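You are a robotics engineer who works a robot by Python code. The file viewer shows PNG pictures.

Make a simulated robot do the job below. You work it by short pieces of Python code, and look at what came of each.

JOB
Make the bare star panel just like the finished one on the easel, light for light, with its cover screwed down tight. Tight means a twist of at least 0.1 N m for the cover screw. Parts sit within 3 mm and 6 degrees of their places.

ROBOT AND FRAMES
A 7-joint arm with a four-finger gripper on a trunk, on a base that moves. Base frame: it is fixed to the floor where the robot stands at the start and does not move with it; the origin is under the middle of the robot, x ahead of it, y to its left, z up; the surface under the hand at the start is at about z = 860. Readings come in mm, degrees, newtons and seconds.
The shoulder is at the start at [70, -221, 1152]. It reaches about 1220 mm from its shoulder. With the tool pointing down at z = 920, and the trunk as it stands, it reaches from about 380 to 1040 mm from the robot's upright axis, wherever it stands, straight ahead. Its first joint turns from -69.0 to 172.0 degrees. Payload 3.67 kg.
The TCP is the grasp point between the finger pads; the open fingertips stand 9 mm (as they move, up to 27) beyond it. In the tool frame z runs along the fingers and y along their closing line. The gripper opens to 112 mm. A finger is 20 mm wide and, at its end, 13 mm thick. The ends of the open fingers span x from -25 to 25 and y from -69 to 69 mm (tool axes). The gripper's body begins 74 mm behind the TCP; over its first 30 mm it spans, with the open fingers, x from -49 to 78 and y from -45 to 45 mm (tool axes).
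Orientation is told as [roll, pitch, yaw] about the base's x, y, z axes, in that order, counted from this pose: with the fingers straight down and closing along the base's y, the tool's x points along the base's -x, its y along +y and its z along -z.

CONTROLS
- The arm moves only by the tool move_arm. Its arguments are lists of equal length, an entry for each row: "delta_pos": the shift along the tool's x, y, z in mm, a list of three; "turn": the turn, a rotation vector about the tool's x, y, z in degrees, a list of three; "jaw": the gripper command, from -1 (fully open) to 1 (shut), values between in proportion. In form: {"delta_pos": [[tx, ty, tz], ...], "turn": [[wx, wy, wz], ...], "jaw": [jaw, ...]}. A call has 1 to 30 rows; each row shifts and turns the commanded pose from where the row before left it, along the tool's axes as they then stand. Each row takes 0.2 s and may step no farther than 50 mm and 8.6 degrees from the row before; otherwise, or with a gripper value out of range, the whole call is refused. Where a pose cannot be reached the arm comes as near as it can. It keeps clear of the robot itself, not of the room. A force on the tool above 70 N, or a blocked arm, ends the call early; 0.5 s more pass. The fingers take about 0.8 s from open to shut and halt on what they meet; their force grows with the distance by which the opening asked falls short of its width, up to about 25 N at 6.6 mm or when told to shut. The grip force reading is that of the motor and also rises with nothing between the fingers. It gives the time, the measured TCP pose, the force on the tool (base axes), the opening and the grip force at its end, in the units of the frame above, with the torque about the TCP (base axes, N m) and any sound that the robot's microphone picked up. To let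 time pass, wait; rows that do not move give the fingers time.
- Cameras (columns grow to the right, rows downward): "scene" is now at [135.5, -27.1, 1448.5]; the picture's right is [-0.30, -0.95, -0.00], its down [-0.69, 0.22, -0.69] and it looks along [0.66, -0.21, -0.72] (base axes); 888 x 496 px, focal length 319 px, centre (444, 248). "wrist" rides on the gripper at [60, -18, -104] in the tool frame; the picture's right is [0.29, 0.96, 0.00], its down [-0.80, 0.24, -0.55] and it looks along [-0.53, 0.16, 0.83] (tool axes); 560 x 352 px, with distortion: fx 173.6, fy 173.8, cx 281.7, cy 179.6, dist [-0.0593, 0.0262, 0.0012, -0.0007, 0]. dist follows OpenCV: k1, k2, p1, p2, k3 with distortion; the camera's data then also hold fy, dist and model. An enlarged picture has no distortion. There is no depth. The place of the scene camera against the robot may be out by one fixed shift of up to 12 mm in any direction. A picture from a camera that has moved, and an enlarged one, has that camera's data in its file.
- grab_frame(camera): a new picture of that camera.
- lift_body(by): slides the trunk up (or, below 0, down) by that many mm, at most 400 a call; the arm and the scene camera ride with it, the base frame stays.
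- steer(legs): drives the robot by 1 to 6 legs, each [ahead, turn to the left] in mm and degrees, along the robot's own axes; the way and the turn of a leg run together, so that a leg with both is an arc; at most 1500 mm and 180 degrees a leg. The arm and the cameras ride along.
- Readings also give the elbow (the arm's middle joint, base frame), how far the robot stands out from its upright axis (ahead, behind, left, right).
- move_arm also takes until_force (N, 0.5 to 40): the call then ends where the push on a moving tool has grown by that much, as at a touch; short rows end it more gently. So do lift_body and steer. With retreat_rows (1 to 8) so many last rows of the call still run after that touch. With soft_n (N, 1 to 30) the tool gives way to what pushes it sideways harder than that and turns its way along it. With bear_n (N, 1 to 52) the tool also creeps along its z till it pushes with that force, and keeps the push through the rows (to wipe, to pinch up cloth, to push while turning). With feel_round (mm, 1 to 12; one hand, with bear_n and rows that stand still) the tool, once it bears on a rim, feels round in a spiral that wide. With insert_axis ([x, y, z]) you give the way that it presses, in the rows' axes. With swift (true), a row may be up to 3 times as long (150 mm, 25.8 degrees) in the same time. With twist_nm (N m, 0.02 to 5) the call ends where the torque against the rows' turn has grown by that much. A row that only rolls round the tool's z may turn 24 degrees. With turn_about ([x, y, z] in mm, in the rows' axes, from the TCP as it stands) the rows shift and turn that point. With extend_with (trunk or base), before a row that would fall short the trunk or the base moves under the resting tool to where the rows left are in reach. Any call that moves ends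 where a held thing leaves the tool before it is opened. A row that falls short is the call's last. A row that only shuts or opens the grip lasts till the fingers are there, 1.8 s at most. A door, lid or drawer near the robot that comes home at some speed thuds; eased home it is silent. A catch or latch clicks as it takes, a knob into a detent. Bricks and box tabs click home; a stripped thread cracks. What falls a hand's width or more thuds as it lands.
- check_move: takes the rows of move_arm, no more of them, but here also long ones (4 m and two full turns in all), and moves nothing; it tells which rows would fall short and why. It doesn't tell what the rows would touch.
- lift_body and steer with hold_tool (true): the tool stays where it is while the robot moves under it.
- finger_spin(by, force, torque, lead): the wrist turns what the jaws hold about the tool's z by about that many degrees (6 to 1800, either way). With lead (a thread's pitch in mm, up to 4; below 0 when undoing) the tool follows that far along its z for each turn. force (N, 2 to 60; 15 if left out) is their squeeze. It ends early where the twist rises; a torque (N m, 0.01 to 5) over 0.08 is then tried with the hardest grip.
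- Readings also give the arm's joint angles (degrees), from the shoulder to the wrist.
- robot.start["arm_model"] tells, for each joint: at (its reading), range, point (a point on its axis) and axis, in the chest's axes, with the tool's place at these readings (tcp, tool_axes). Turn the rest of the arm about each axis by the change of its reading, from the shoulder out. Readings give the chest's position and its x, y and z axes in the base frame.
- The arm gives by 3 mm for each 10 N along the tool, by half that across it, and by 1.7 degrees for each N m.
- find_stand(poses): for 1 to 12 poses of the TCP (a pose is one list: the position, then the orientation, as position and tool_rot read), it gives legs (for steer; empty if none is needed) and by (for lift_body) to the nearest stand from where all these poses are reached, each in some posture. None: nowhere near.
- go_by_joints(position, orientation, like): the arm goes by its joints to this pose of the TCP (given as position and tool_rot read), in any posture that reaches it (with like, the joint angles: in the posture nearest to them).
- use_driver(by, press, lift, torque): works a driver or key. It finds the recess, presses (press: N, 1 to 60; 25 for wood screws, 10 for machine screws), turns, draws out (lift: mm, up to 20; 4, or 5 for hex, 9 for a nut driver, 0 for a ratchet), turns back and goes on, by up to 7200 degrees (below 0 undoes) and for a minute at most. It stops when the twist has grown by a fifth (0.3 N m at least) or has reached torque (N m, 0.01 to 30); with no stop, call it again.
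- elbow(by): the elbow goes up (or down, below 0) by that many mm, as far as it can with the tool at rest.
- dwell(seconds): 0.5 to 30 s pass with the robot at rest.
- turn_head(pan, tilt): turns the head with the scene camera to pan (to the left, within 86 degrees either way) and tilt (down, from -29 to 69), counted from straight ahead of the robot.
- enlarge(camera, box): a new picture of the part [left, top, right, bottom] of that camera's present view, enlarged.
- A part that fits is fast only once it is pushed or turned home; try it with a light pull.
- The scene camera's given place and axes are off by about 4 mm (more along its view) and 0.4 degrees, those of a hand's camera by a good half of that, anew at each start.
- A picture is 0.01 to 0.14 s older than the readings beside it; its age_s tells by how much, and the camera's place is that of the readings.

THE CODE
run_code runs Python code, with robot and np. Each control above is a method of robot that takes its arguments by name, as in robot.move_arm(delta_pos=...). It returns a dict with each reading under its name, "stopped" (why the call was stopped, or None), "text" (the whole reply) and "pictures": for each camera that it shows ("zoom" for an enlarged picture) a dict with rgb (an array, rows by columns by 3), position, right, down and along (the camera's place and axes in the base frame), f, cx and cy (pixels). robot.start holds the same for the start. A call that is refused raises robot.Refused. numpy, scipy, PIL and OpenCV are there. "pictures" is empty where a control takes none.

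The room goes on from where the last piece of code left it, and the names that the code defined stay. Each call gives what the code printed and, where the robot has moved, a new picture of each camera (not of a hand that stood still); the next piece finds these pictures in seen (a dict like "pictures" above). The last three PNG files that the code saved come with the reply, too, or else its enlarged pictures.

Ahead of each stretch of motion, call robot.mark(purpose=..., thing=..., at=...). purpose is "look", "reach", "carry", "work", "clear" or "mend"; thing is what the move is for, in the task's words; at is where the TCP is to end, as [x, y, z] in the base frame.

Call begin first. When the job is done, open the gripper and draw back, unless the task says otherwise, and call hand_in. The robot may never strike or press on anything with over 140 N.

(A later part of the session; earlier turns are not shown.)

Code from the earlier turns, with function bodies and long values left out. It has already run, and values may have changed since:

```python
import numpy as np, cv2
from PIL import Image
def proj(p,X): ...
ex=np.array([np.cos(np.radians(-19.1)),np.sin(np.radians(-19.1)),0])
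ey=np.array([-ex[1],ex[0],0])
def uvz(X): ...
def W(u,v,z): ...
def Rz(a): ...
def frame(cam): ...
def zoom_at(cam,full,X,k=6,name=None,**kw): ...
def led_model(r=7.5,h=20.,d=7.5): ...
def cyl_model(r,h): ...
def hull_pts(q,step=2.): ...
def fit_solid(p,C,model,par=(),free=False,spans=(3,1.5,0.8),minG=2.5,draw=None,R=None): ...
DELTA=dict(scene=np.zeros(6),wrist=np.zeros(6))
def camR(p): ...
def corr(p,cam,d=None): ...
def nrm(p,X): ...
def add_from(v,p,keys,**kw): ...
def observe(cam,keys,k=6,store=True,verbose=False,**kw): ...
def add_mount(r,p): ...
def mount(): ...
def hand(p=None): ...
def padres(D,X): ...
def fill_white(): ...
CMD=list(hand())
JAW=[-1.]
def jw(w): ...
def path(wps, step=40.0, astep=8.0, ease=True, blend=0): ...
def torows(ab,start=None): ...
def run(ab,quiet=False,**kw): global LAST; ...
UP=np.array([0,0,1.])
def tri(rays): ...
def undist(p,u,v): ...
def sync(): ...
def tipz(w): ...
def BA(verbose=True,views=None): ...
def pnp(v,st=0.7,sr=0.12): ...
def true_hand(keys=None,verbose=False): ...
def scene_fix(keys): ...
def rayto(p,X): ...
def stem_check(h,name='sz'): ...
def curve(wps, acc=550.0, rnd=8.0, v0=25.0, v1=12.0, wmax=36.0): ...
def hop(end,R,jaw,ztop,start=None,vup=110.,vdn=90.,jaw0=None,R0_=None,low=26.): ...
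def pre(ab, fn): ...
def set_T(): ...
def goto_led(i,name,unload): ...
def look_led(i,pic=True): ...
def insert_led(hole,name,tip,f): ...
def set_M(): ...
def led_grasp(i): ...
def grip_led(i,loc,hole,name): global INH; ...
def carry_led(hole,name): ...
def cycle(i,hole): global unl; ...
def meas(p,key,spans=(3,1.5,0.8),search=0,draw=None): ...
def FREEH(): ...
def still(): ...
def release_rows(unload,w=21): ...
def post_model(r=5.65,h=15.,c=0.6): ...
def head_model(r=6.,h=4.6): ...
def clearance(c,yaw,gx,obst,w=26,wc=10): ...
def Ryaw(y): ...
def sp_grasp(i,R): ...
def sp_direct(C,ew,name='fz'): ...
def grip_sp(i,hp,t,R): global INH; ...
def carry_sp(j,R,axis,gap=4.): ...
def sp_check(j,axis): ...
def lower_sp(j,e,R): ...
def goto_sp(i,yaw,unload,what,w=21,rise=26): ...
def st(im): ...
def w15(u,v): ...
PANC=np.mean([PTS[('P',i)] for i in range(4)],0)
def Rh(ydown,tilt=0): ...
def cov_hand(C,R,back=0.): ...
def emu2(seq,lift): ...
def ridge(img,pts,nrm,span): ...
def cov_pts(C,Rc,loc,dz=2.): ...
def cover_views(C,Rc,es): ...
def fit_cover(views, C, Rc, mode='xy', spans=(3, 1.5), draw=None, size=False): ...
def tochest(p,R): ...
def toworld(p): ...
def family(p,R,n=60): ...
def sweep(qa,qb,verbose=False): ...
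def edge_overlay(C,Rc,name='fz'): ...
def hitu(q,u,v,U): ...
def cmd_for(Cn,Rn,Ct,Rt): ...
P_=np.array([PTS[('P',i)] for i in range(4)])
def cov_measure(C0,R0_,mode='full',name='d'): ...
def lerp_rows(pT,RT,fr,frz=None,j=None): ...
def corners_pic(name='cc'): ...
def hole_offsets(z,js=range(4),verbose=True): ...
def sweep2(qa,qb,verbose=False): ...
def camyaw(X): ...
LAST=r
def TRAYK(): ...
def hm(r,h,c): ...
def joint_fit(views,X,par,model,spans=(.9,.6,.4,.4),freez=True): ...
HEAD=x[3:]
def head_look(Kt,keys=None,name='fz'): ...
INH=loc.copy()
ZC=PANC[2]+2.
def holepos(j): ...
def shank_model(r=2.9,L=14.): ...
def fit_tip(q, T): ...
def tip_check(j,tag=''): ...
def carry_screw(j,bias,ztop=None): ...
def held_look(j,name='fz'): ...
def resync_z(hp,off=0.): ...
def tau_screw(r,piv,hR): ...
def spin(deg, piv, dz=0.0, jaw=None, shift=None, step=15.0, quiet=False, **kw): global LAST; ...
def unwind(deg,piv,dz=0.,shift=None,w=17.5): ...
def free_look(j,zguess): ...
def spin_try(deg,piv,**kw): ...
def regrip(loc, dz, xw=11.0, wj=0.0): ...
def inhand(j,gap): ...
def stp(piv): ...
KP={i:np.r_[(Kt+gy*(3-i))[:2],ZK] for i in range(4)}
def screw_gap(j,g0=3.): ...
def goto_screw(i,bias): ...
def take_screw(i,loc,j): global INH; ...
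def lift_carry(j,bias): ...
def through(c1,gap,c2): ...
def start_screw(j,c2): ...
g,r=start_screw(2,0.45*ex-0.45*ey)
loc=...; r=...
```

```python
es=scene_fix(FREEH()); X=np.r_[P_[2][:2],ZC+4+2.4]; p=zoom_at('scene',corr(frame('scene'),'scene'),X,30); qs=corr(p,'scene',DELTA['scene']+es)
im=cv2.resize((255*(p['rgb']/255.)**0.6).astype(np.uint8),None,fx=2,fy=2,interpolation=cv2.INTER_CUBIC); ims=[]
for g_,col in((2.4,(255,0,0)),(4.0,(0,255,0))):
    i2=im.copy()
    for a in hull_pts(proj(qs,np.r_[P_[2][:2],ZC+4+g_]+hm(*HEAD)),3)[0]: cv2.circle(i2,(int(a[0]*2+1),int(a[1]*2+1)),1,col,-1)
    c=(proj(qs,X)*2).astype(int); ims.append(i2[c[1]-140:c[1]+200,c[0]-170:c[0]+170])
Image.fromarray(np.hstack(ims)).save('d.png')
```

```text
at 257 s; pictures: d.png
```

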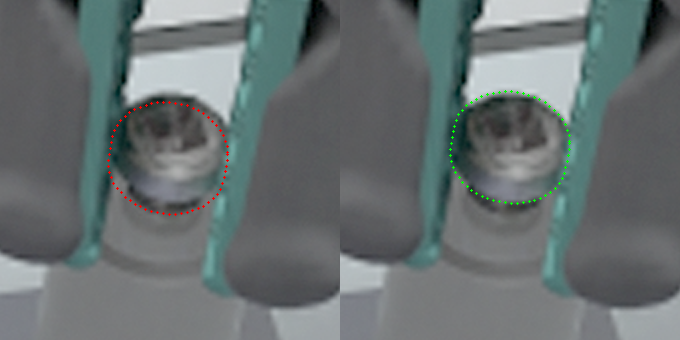

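```python
PIV=[10.9,0.,25.]; r=spin(80,PIV,dz=-0.6,step=stp(PIV),twist_nm=0.2,shift=-0.2*ey); print(r['joint angles'])
hp,hR,loc,m=inhand(2,3.8)
R,loc=goto_screw(1,0.0*ex+0.0*ey-0.1*UP); screw_gap(2,3.8); OFFS=hole_offsets(PANC[2],js=(0,1))
sz=zoom_at('scene',corr(frame('scene'),'scene'),W(710,148,900),6,'sz',gamma=0.7)
```

```text
spin 80: t=259.5 q7=161.3 err=[-1.37  1.47  0.25] rot=[-0.17  0.11 -0.67] F=[-1.8 -4.8  2.6] Tz=0.05 tau=0.042 w=10.5 g=24.8 stop=None []
[119.3, 38.9, 17.9, 109.6, -78.8, -35.1, 161.3]
  n 2 in hand [12.27 -1.55 22.15] 0.44 map [10.88 -0.08 22.15] tips over cover 1.0
t=265.4 uvz=[834.85 468.42 915.43] err=[ 0.51  1.53 -0.67] rot=[-0.05  0.02 -0.37] F=[ 0.9  0.8 -0.2] T=[ 0.01 -0.01 -0.03] w=19.1 g=0.0 stop=None
    ["joints allow a turn about the tool's z of: [160.0, -230.0]"]
pnp n 2 rms 0.003 shift [-0.233  0.126  0.11 ]
direct [12.11 -0.78 22.95] 0.71 map [11.78 -1.53 22.95] cmd-true [-0.28 -1.65  0.56]
screw 2 gap 4.18 [0.06, 0.06] 0.77
0 [0.1  0.04] area 32.4 | 1 [ 0.06 -0.09] area 30.0 | mean [ 0.08 -0.02]
at 265 s; pictures: scene, wrist, fz.png, sz.png
```

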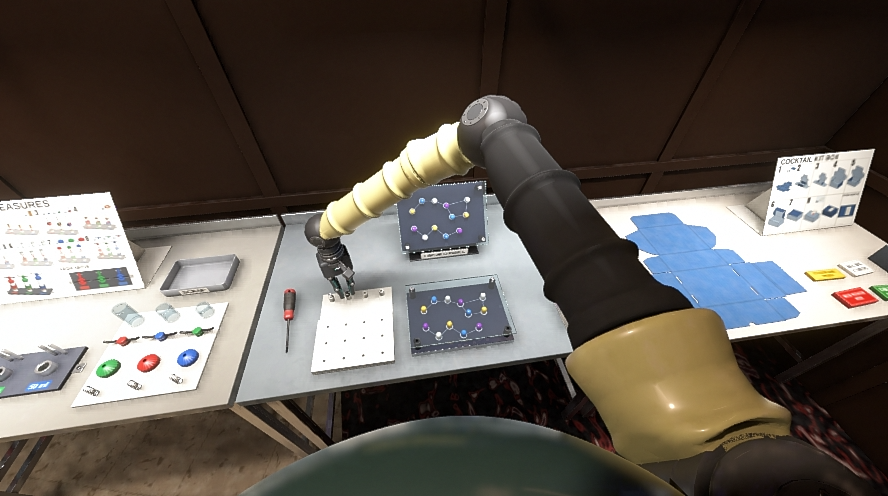

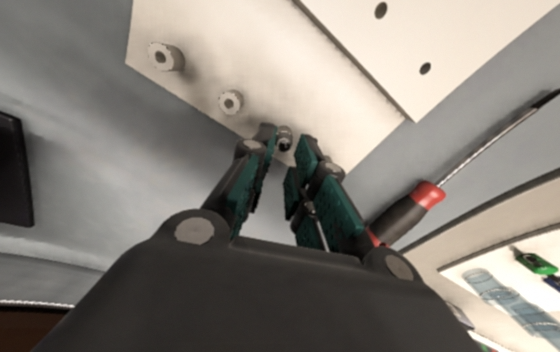

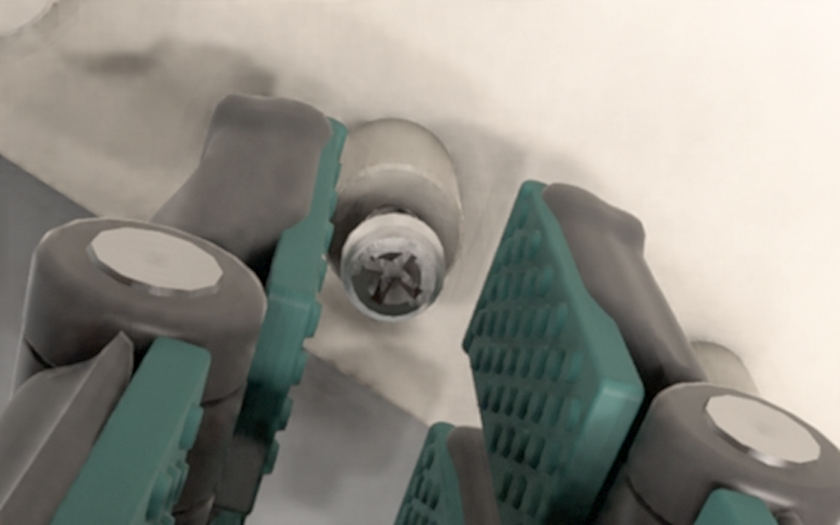

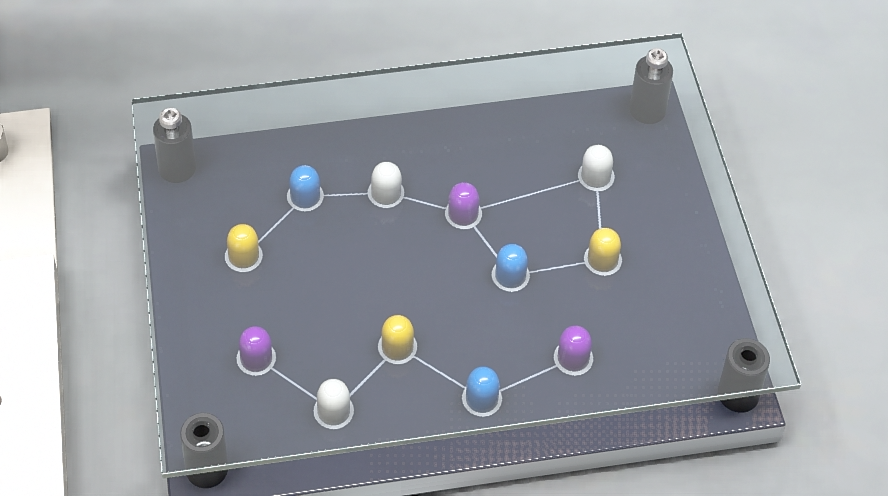

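```python
def take_screw(i,loc,j):
    global INH
    R=CMD[1]; assert 7.5<loc[0]<16 and abs(loc[1])<3 and 21.5<loc[2]<25.5
    c=R@np.array([0,(loc[1]-0.1)*0.6,0]) if abs(loc[1]-0.1)>0.7 else np.zeros(3)
    if loc[2]<23.4: c=c+UP*(23.9-loc[2])*0.7
    p0=CMD[0]+c
    r=run(([(p0,R,jw(15))] if c.any() else [])+[(p0,R,1.)]); assert r['gripper_width']>8
    hp,hR,l2=head_look(KP[i]); INH=np.array([0.5*(l2[0]+loc[0]),0.1,l2[2]]); print('INH',INH)
    robot.mark(purpose='carry',thing='cover screw',at=[float(x) for x in np.r_[(P_[j]-Ryaw(camyaw(P_[j]))@np.array([INH[0],0,0]))[:2],944]])
take_screw(1,loc,1); R=lift_carry(1,0.0*ex-0.2*ey-0.2*UP); print(LAST['joint angles'])
hp,hR,T,a,b,qs,qw=tip_check(1)
```

```text
t=266.1 uvz=[835.22 468.81 916.55] err=[ 0.72  2.41 -0.21] rot=[ 0.05  0.07 -0.41] F=[ 0.1  1.1 -0.1] T=[-0.04 -0.03  0.03] w=10.7 g=24.8 stop=None
    ["joints allow a turn about the tool's z of: [160.0, -230.0]"]
pnp n 2 rms 0.009 shift [-0.131 -0.446 -0.306]
direct [12.44 -1.65 23.65] 0.34 map [12.17 -1.23 23.65] cmd-true [-0.59 -1.97  0.52]
INH [12.277  0.1   23.654]
t=270.4 uvz=[636.18  21.15 968.2 ] err=[-2.99  2.52 -1.26] rot=[-0.1   0.01 -0.04] F=[ 0.4 -0.4 -1.2] T=[ 0.01  0.03 -0.03] w=10.7 g=24.6 stop=None
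    ["joints allow a turn about the tool's z of: [60.0, -360.0]"]
[124.0, 50.7, 18.1, 130.5, -103.2, -43.5, 110.5]
pnp n 10 rms 0.036 shift [ 1.756 -0.211 -0.106]
tip-hole model [-1.15  2.01  2.91] scene [-1.92  1.41  2.91] 0.75 wrist [-0.59  1.35  2.91] 0.44 cmd-true [ 1.23 -2.31  1.37]
at 270 s; pictures: scene, wrist, sz.png, fz.png
```

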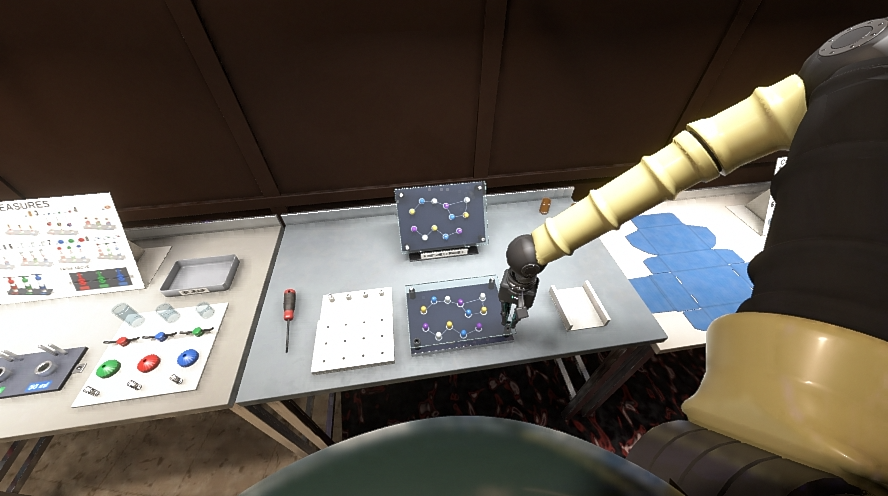

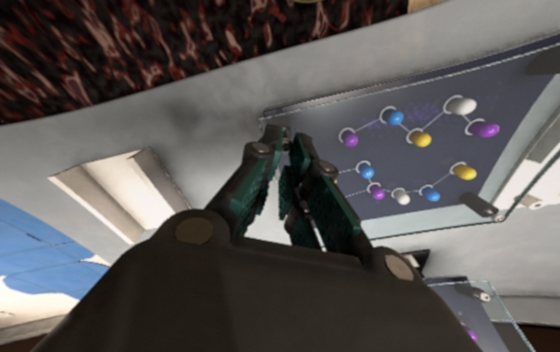

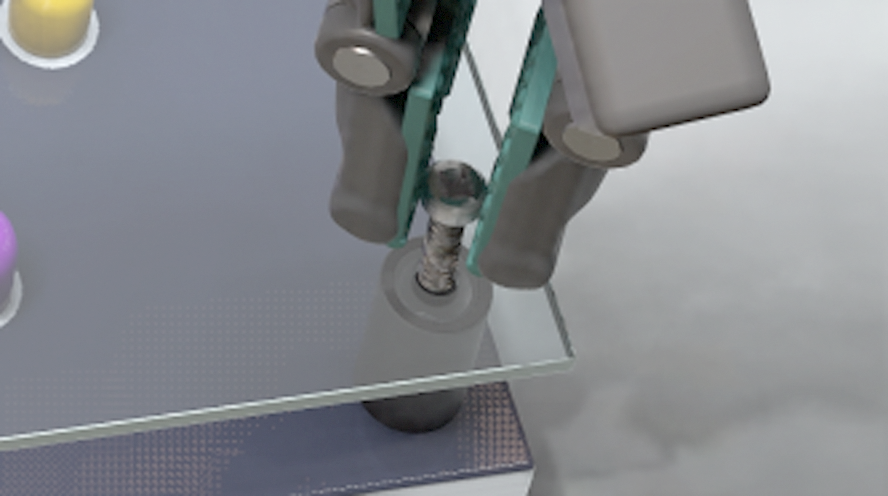

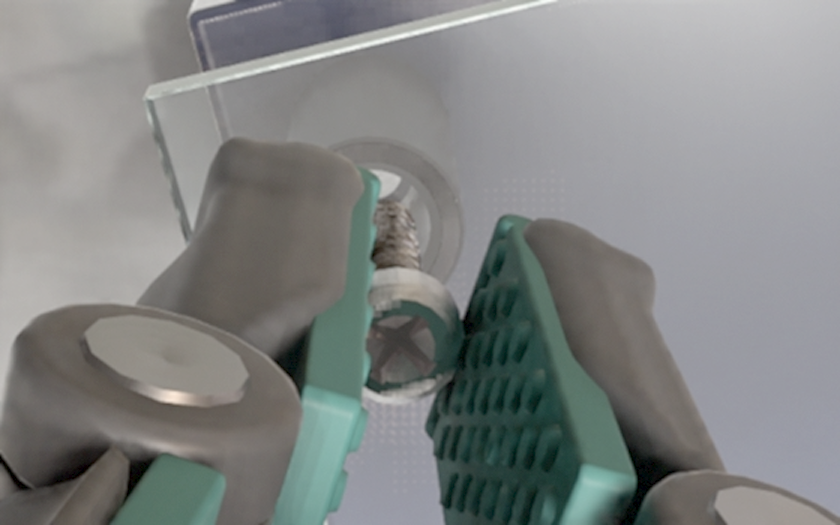

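```python
p0=CMD[0].copy(); c=0.9*ex-0.95*ey
r=run([(p0+c*0.7-UP*0.2,R,JAW[0]),(p0+c-UP*0.4,R,JAW[0])])
hp,hR,T,a,b,qs,qw=tip_check(1)
```

```text
t=271.0 uvz=[638.76  20.08 968.95] err=[-1.3   2.4  -0.11] rot=[-0.03 -0.06  0.02] F=[ 0.7 -0.4 -0.4] T=[-0.01 -0.01 -0.01] w=10.7 g=24.6 stop=None
    ["joints allow a turn about the tool's z of: [60.0, -360.0]"]
pnp n 10 rms 0.031 shift [-0.152  0.201 -0.316]
tip-hole model [-0.45  1.36  3.45] scene [-1.16  0.67  3.45] 0.68 wrist [-0.57  0.89  3.45] 0.47 cmd-true [ 1.45 -2.6   0.42]
at 271 s; pictures: scene, wrist, sz.png, fz.png
```

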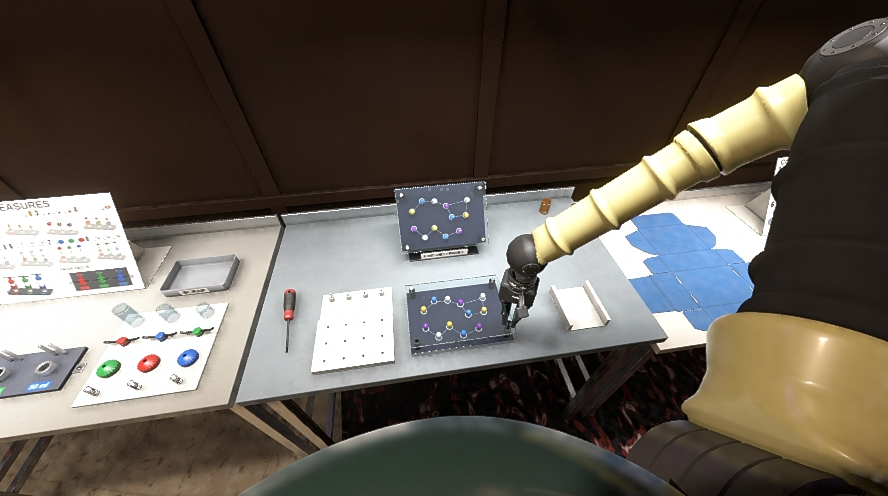

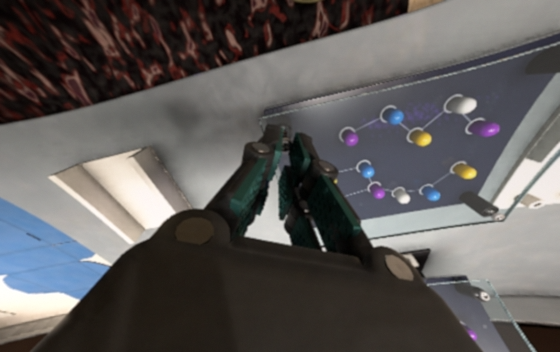

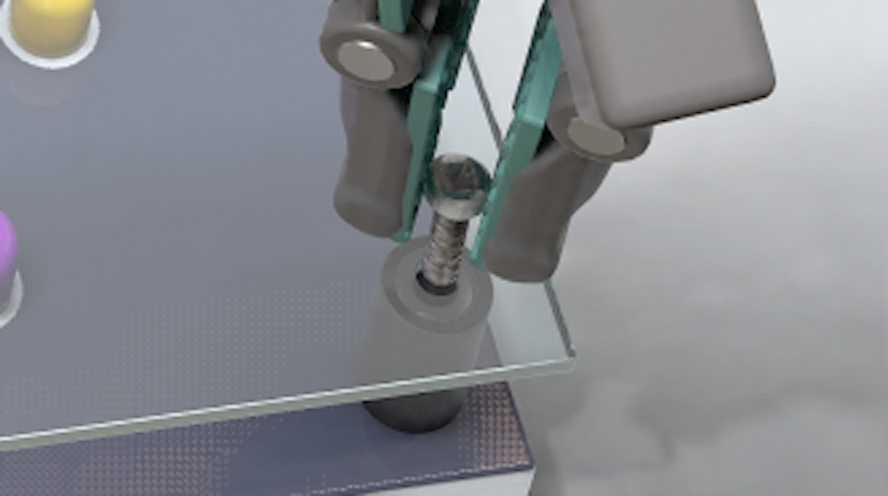

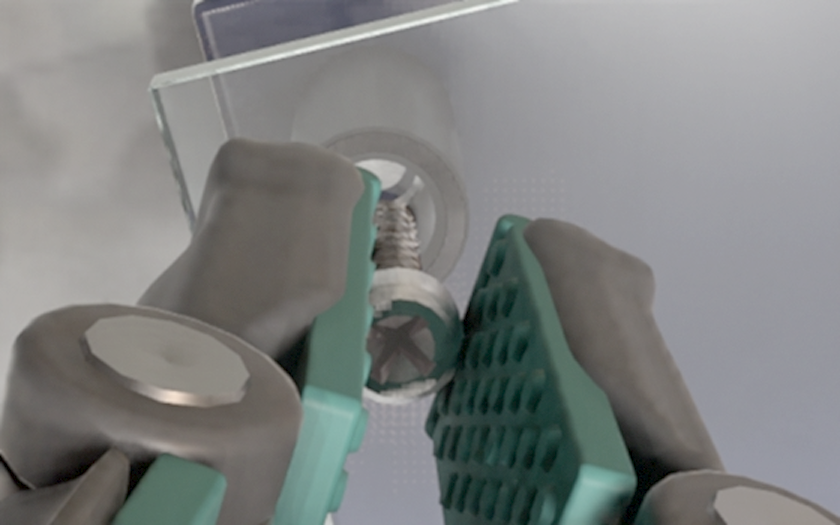

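```python
through(0.55*ex-0.6*ey,3.45,np.zeros(3))
hp,hR,Hd=held_look(1); o=hole_offsets(PANC[2],js=(0,))
```

```text
t=273.0 uvz=[639.24  18.56 949.38] err=[-1.37  1.48  0.77] rot=[-0.05  0.02  0.02] F=[ 0.  -0.1 -0.6] T=[-0.01 -0.01 -0.01] w=10.7 g=24.7 stop=None
    ["joints allow a turn about the tool's z of: [60.0, -360.0]"]
n 10 head-post model [ 0.86 -0.53] head bottom over cover 8.16 scene [ 0.83 -0.57] 0.66 wrist [ 0.87 -0.41] 0.53 cmd-true [ 0.66 -1.37 -0.23]
0 [ 0.14 -0.03] area 32.5 | mean [ 0.14 -0.03]
at 273 s; pictures: scene, wrist, fz.png, sz.png
```

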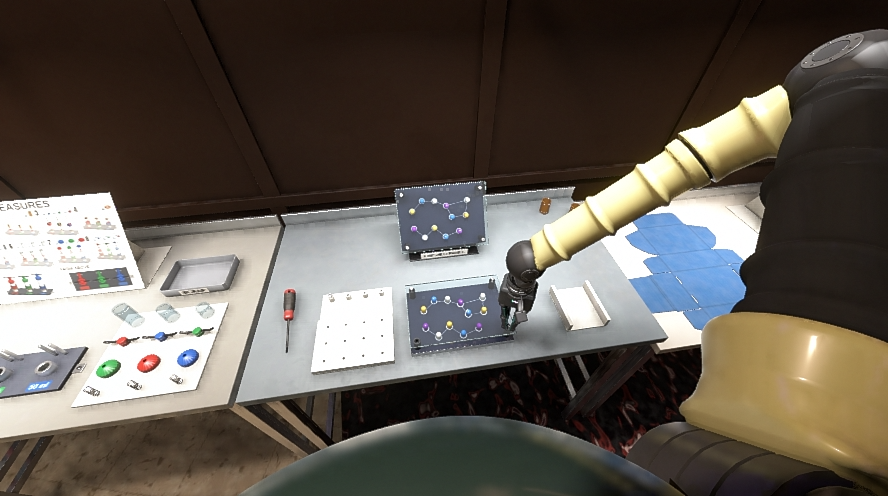

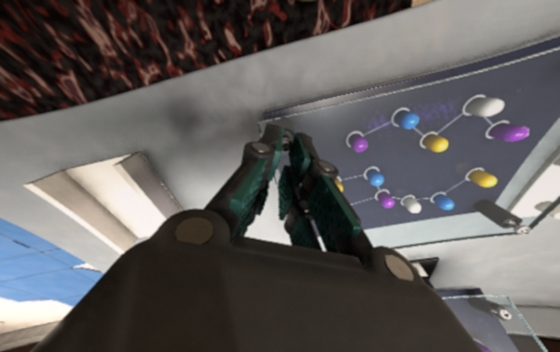

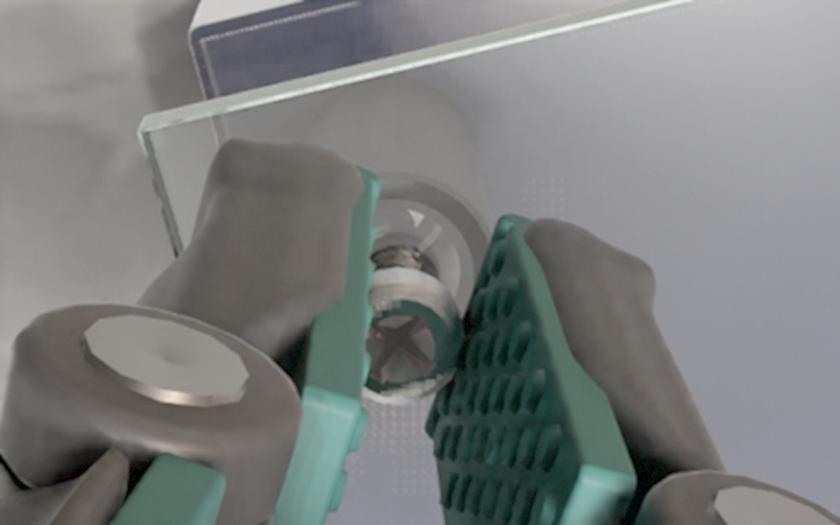

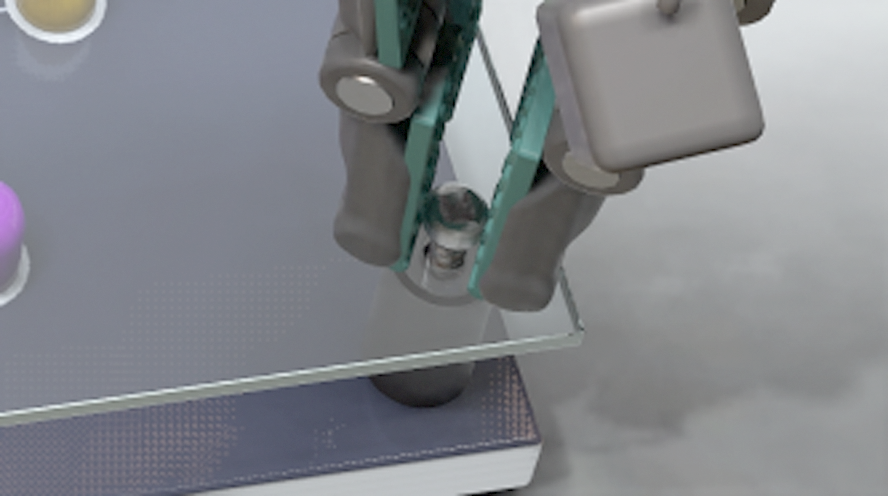

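```python
def start_screw(j,c2,dz=1.3,n=5):
    R=CMD[1]; p1=CMD[0].copy()
    robot.mark(purpose='work',thing='cover screw',at=[float(x) for x in p1-UP*(dz+2.5)])
    r=run([(p1+c2*a-UP*z,R,JAW[0]) for a,z in((.7,.45*dz),(1,dz))],quiet=True)
    r=run([(CMD[0].copy(),R,JAW[0])]*n,bear_n=3.5)
    hp,hR,Hd=held_look(j); resync_z(hp,-0.3*max(0,r['wrist_force'][2])); return Hd[2]-4-ZC,r
def overlay(j,gaps=(4.3,5.8)):
    es=scene_fix(FREEH()); X=np.r_[P_[j][:2],ZC+4+gaps[0]]; p=zoom_at('scene',corr(frame('scene'),'scene'),X,30); qs=corr(p,'scene',DELTA['scene']+es)
    im=cv2.resize((255*(p['rgb']/255.)**0.6).astype(np.uint8),None,fx=2,fy=2,interpolation=cv2.INTER_CUBIC); ims=[]
    for g_ in gaps:
        i2=im.copy()
        for a in hull_pts(proj(qs,np.r_[P_[j][:2],ZC+4+g_]+hm(*HEAD)),3)[0]: cv2.circle(i2,(int(a[0]*2+1),int(a[1]*2+1)),1,(0,255,0),-1)
        c=(proj(qs,X)*2).astype(int); ims.append(i2[c[1]-140:c[1]+200,c[0]-170:c[0]+170])
    Image.fromarray(np.hstack(ims)).save('d.png')
g,r=start_screw(1,-0.45*ex+0.2*ey,dz=2.4); overlay(1)
```

```text
t=274.9 uvz=[637.81  19.51 942.92] err=[-2.36  2.23 -3.29] rot=[-0.11 -0.1   0.16] F=[ 2.3 -2.3  4.2] T=[-0.03 -0.01  0.03] w=10.7 g=24.9 stop=None
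    ['mean force: [0.57, -1.42, 1.42]', "joints allow a turn about the tool's z of: [60.0, -360.0]"]
n 10 head-post model [ 0.44 -0.02] head bottom over cover 2.81 scene [ 0.69 -0.18] 0.66 wrist [0.68 0.04] 0.51 cmd-true [ 0.67 -1.72  2.7 ]
at 275 s; pictures: scene, wrist, fz.png, sz.png, d.png
```

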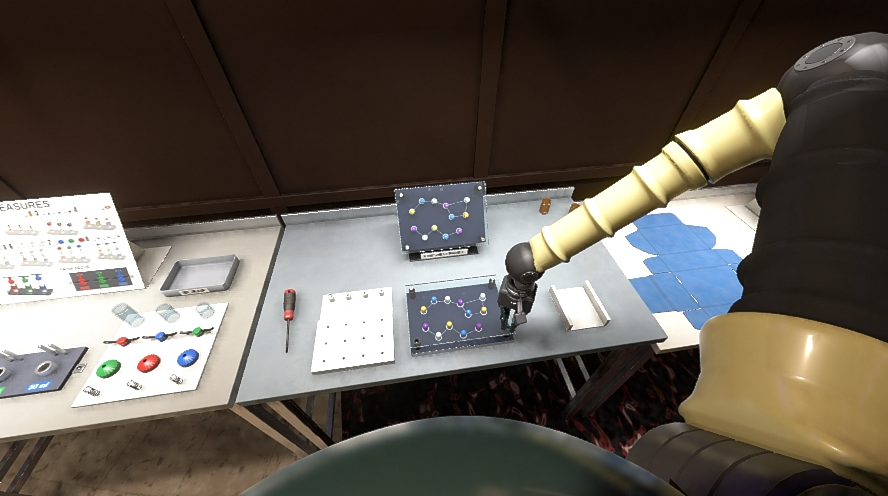

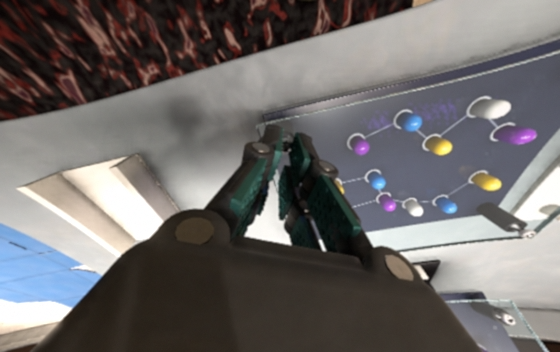

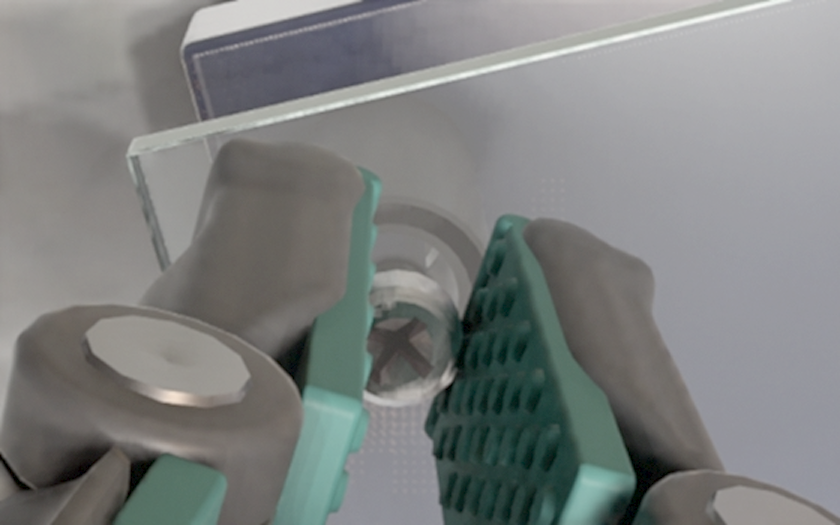

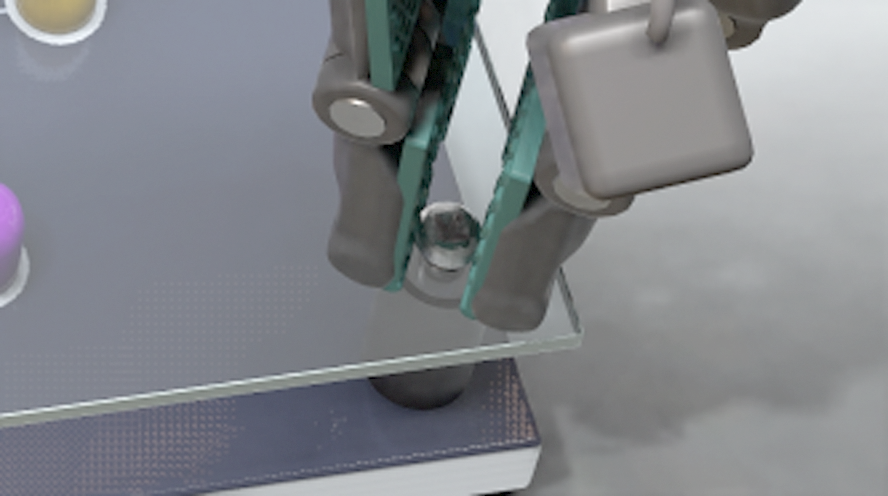

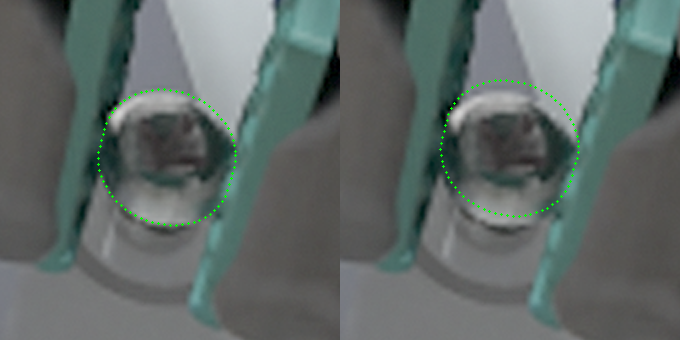

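```python
PIV=[11.8,0.,25.]; r=spin(50,PIV,dz=-0.6,step=stp(PIV),twist_nm=0.2,shift=0.3*ex-0.3*ey); print(r['joint angles'])
R,loc=goto_screw(0,0.0*ex-1.6*ey+0.5*UP); screw_gap(1,4.); OFFS=hole_offsets(PANC[2],js=(0,)); print(LAST['joint angles'])
sz=zoom_at('scene',corr(frame('scene'),'scene'),W(710,148,900),6,'sz',gamma=0.7)
```

```text
spin 50: t=276.6 q7=159.6 err=[-2.43  2.42  0.76] rot=[-0.02 -0.04 -0.  ] F=[-6.  -2.3  1.5] Tz=0.09 tau=0.016 w=10.7 g=25.8 stop=None []
[117.7, 56.6, 23.7, 129.9, -107.5, -48.3, 159.6]
t=282.0 uvz=[833.48 517.46 916.33] err=[-0.27  1.4  -0.37] rot=[ 0.1   0.15 -0.15] F=[ 1.4 -0.6 -0.7] T=[0.01 0.01 0.04] w=18.5 g=0.1 stop=None
    ["joints allow a turn about the tool's z of: [150.0, -220.0]"]
pnp n 1 rms 0.003 shift [ 0.687  0.306 -0.143]
direct [12.24  1.   23.6 ] 0.77 map [11.4  -0.02 23.59] cmd-true [-0.41 -1.7   0.52]
screw 1 gap 4.3 [0.56, 0.56] 0.38
0 [0.1  0.01] area 32.7 | mean [0.1  0.01]
[92.5, 3.6, 54.8, 76.2, -77.5, -56.9, 53.5]
at 282 s; pictures: scene, wrist, fz.png, sz.png
```

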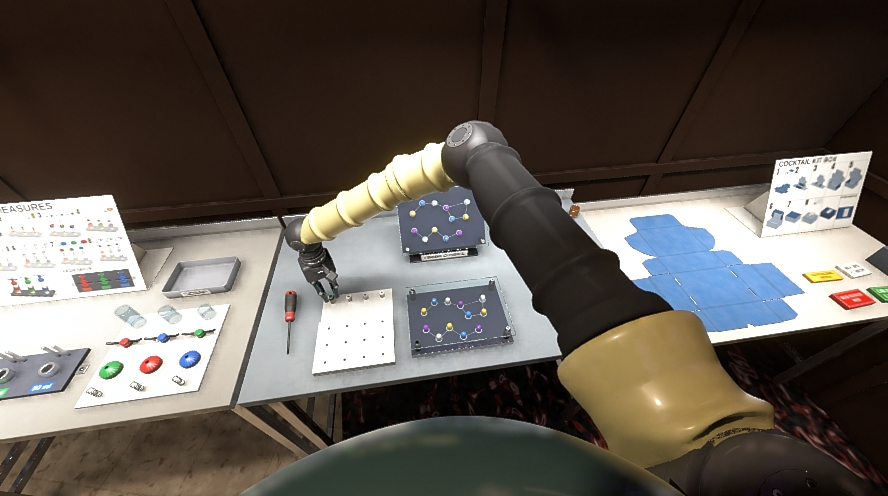

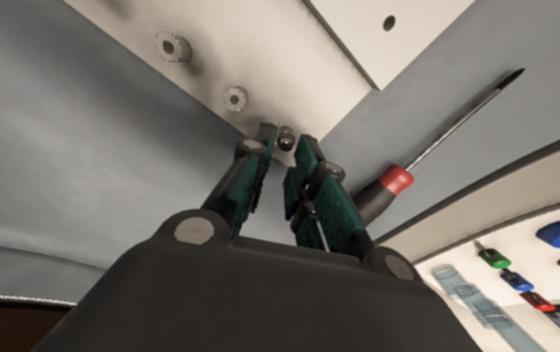

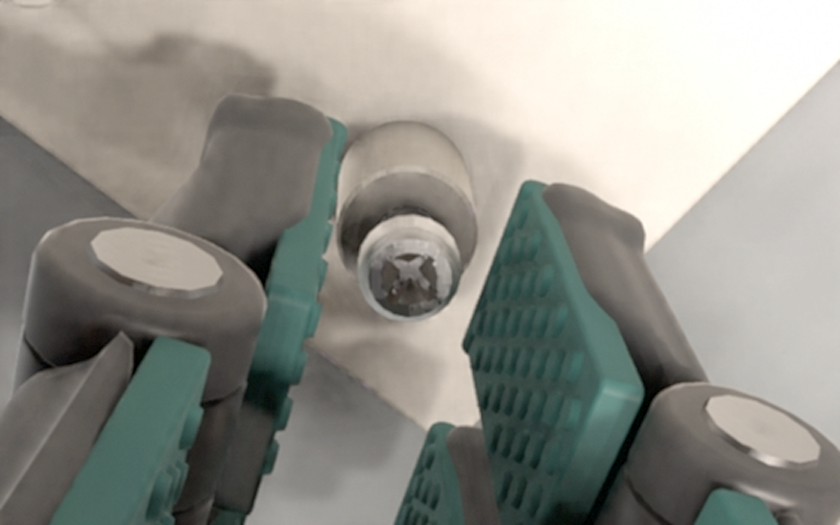

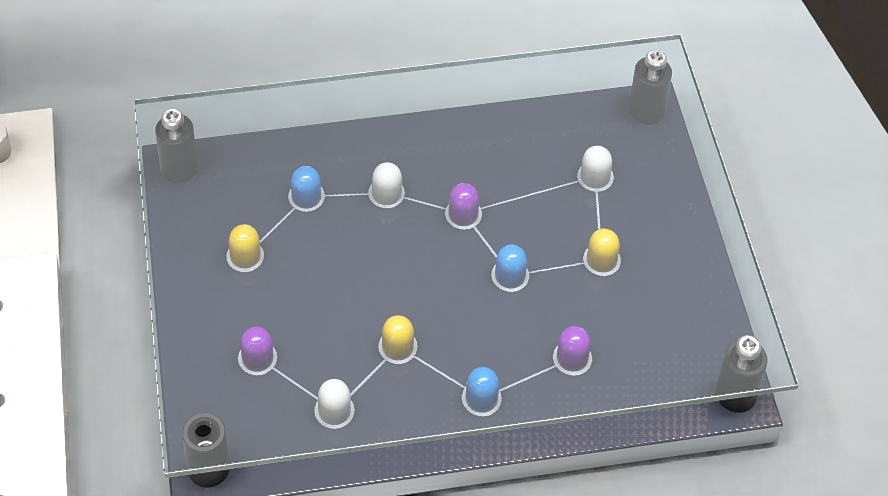

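```python
take_screw(0,loc,0); R=lift_carry(0,0.3*ex-1.4*ey+0.4*UP); print(LAST['joint angles'])
hp,hR,T,a,b,qs,qw=tip_check(0)
```

```text
t=282.7 uvz=[833.02 517.49 916.01] err=[-0.52  0.93 -0.69] rot=[ 0.08  0.15 -0.14] F=[ 0.3 -0.8  0.2] T=[-0.01 -0.03  0.  ] w=10.6 g=24.8 stop=None
    ["joints allow a turn about the tool's z of: [120.0, -220.0]"]
pnp n 1 rms 0.003 shift [ 0.615  0.274 -0.124]
direct [12.43 -0.8  23.3 ] 0.33 map [10.91 -0.22 23.3 ] cmd-true [-0.1  -1.21  0.82]
INH [12.334  0.1   23.296]
t=286.1 uvz=[639.25 271.74 970.96] err=[-0.5   3.47  1.26] rot=[ 0.05 -0.15 -0.29] F=[-0.1 -0.6  0.4] T=[0.02 0.01 0.  ] w=10.6 g=24.8 stop=None
    ["joints allow a turn about the tool's z of: [70.0, -270.0]"]
[108.7, 26.1, 41.7, 124.1, -98.2, -47.9, 100.7]
pnp n 15 rms 0.055 shift [ 0.057 -0.479 -0.516]
tip-hole model [-0.08  1.7   5.62] scene [-0.15  2.22  5.62] 0.72 wrist [0.04 2.67 5.62] 0.77 cmd-true [ 0.44 -2.99 -0.74]
at 286 s; pictures: scene, wrist, sz.png, fz.png
```

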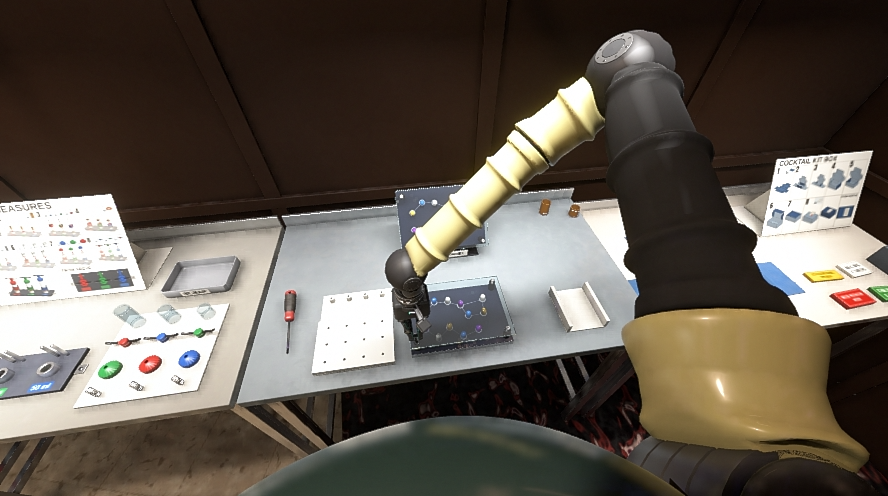

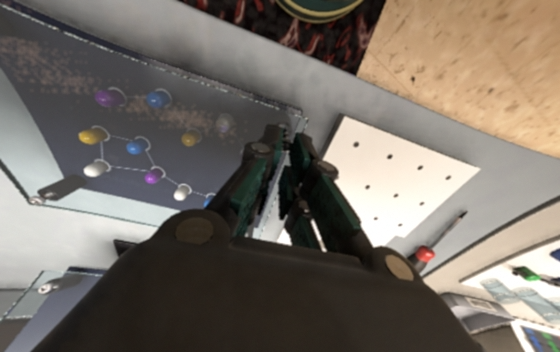

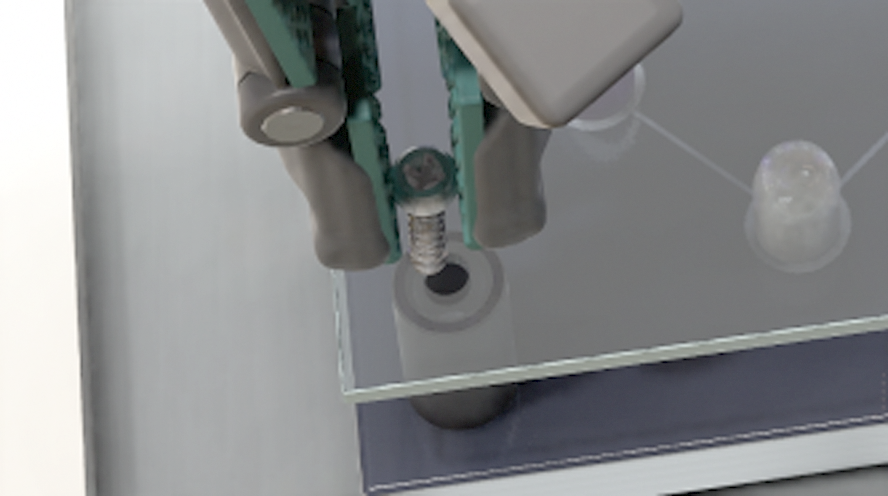

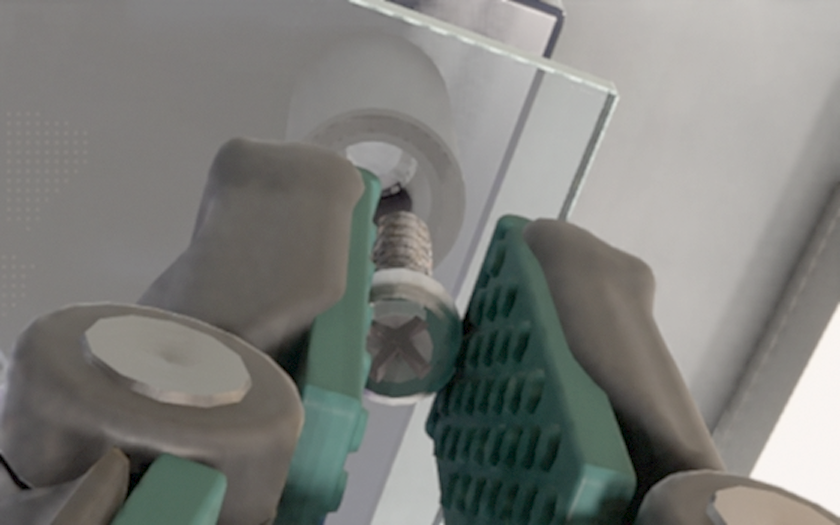

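```python
p0=CMD[0].copy(); c=-1.8*ey
r=run([(p0+c*0.7-UP*1.1,R,JAW[0]),(p0+c-UP*2.6,R,JAW[0])])
hp,hR,T,a,b,qs,qw=tip_check(0)
e=0.5*(a+b)-holepos(0); n=np.linalg.norm(e[:2]); print(uvz(e))
if n<1.3:
    c1=-e*[1,1,0]*(0.55 if n>0.5 else 0); through(c1,e[2],np.zeros(3)); hp,hR,Hd=held_look(0)
```

```text
t=286.8 uvz=[637.69 268.22 967.28] err=[-2.06  1.75  0.18] rot=[ 0.04 -0.08 -0.13] F=[ 0.5 -0.7  0.1] T=[-0.01  0.03 -0.03] w=10.6 g=24.7 stop=None
    ["joints allow a turn about the tool's z of: [70.0, -270.0]"]
pnp n 16 rms 0.05 shift [ 1.022  0.341 -0.074]
tip-hole model [-0.62 -0.99  2.37] scene [-0.91 -0.23  2.37] 0.84 wrist [-0.43  0.06  2.37] 0.84 cmd-true [ 1.04 -2.09 -0.1 ]
[-0.675 -0.081  2.373]
t=289.1 uvz=[639.98 268.95 948.98] err=[-0.15  2.44  1.25] rot=[ 0.1  -0.06 -0.2 ] F=[0.2 0.8 0.5] T=[-0.03 -0.03  0.01] w=10.6 g=24.1 stop=None
    ["joints allow a turn about the tool's z of: [70.0, -280.0]"]
n 15 head-post model [ 1.16 -1.05] head bottom over cover 8.38 scene [ 0.78 -1.14] 0.55 wrist [ 1.11 -1.04] 0.4 cmd-true [-0.36 -2.02 -0.98]
at 289 s; pictures: scene, wrist, fz.png, sz.png
```

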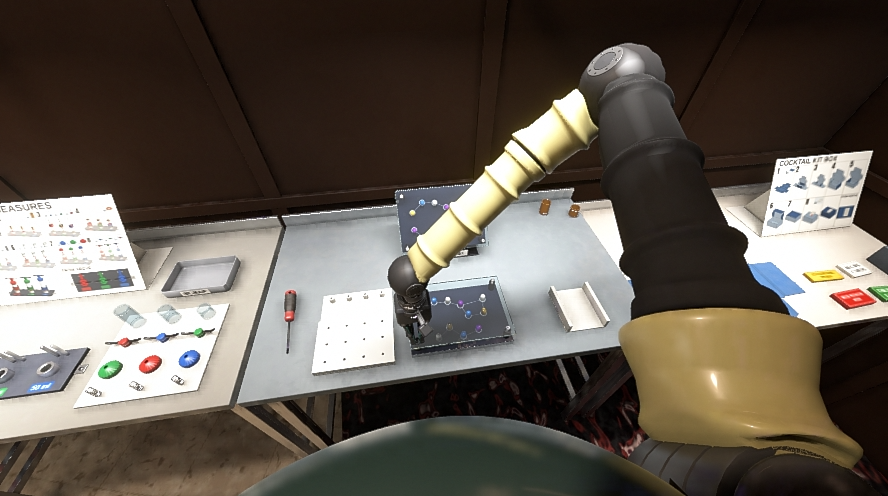

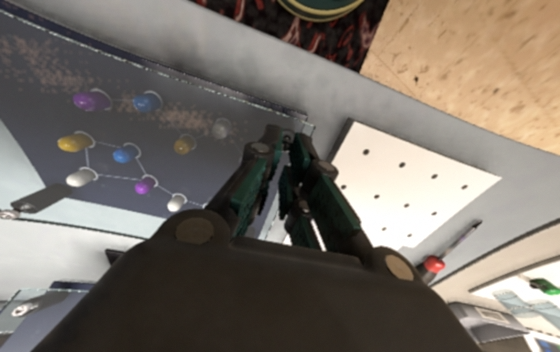

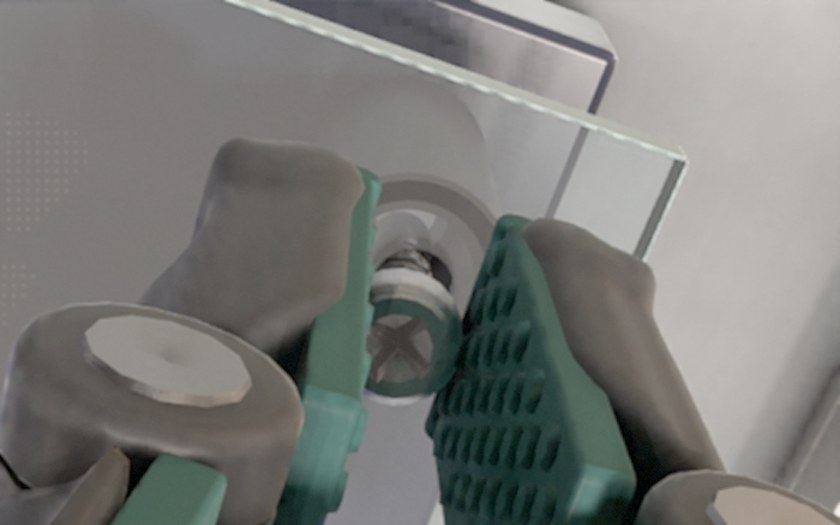

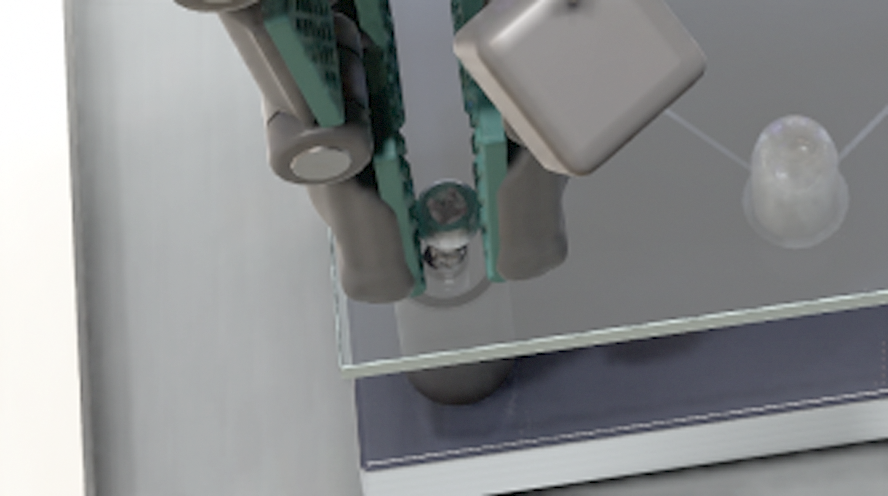

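```python
g,r=start_screw(0,-0.5*ex+0.4*ey,dz=2.6); overlay(0)
```

```text
t=291.1 uvz=[639.1  268.49 943.83] err=[-0.52  1.58 -1.3 ] rot=[ 0.16  0.01 -0.2 ] F=[-0.4  0.5  2.5] T=[0.02 0.05 0.01] w=10.6 g=24.6 stop=None
    ['mean force: [-0.06, 0.76, 2.24]', "joints allow a turn about the tool's z of: [70.0, -280.0]"]
n 15 head-post model [-0.16 -0.19] head bottom over cover 3.47 scene [-0.44 -0.24] 0.61 wrist [-0.12 -0.15] 0.44 cmd-true [ 0.46 -2.48  1.34]
at 291 s; pictures: scene, wrist, fz.png, sz.png, d.png
```

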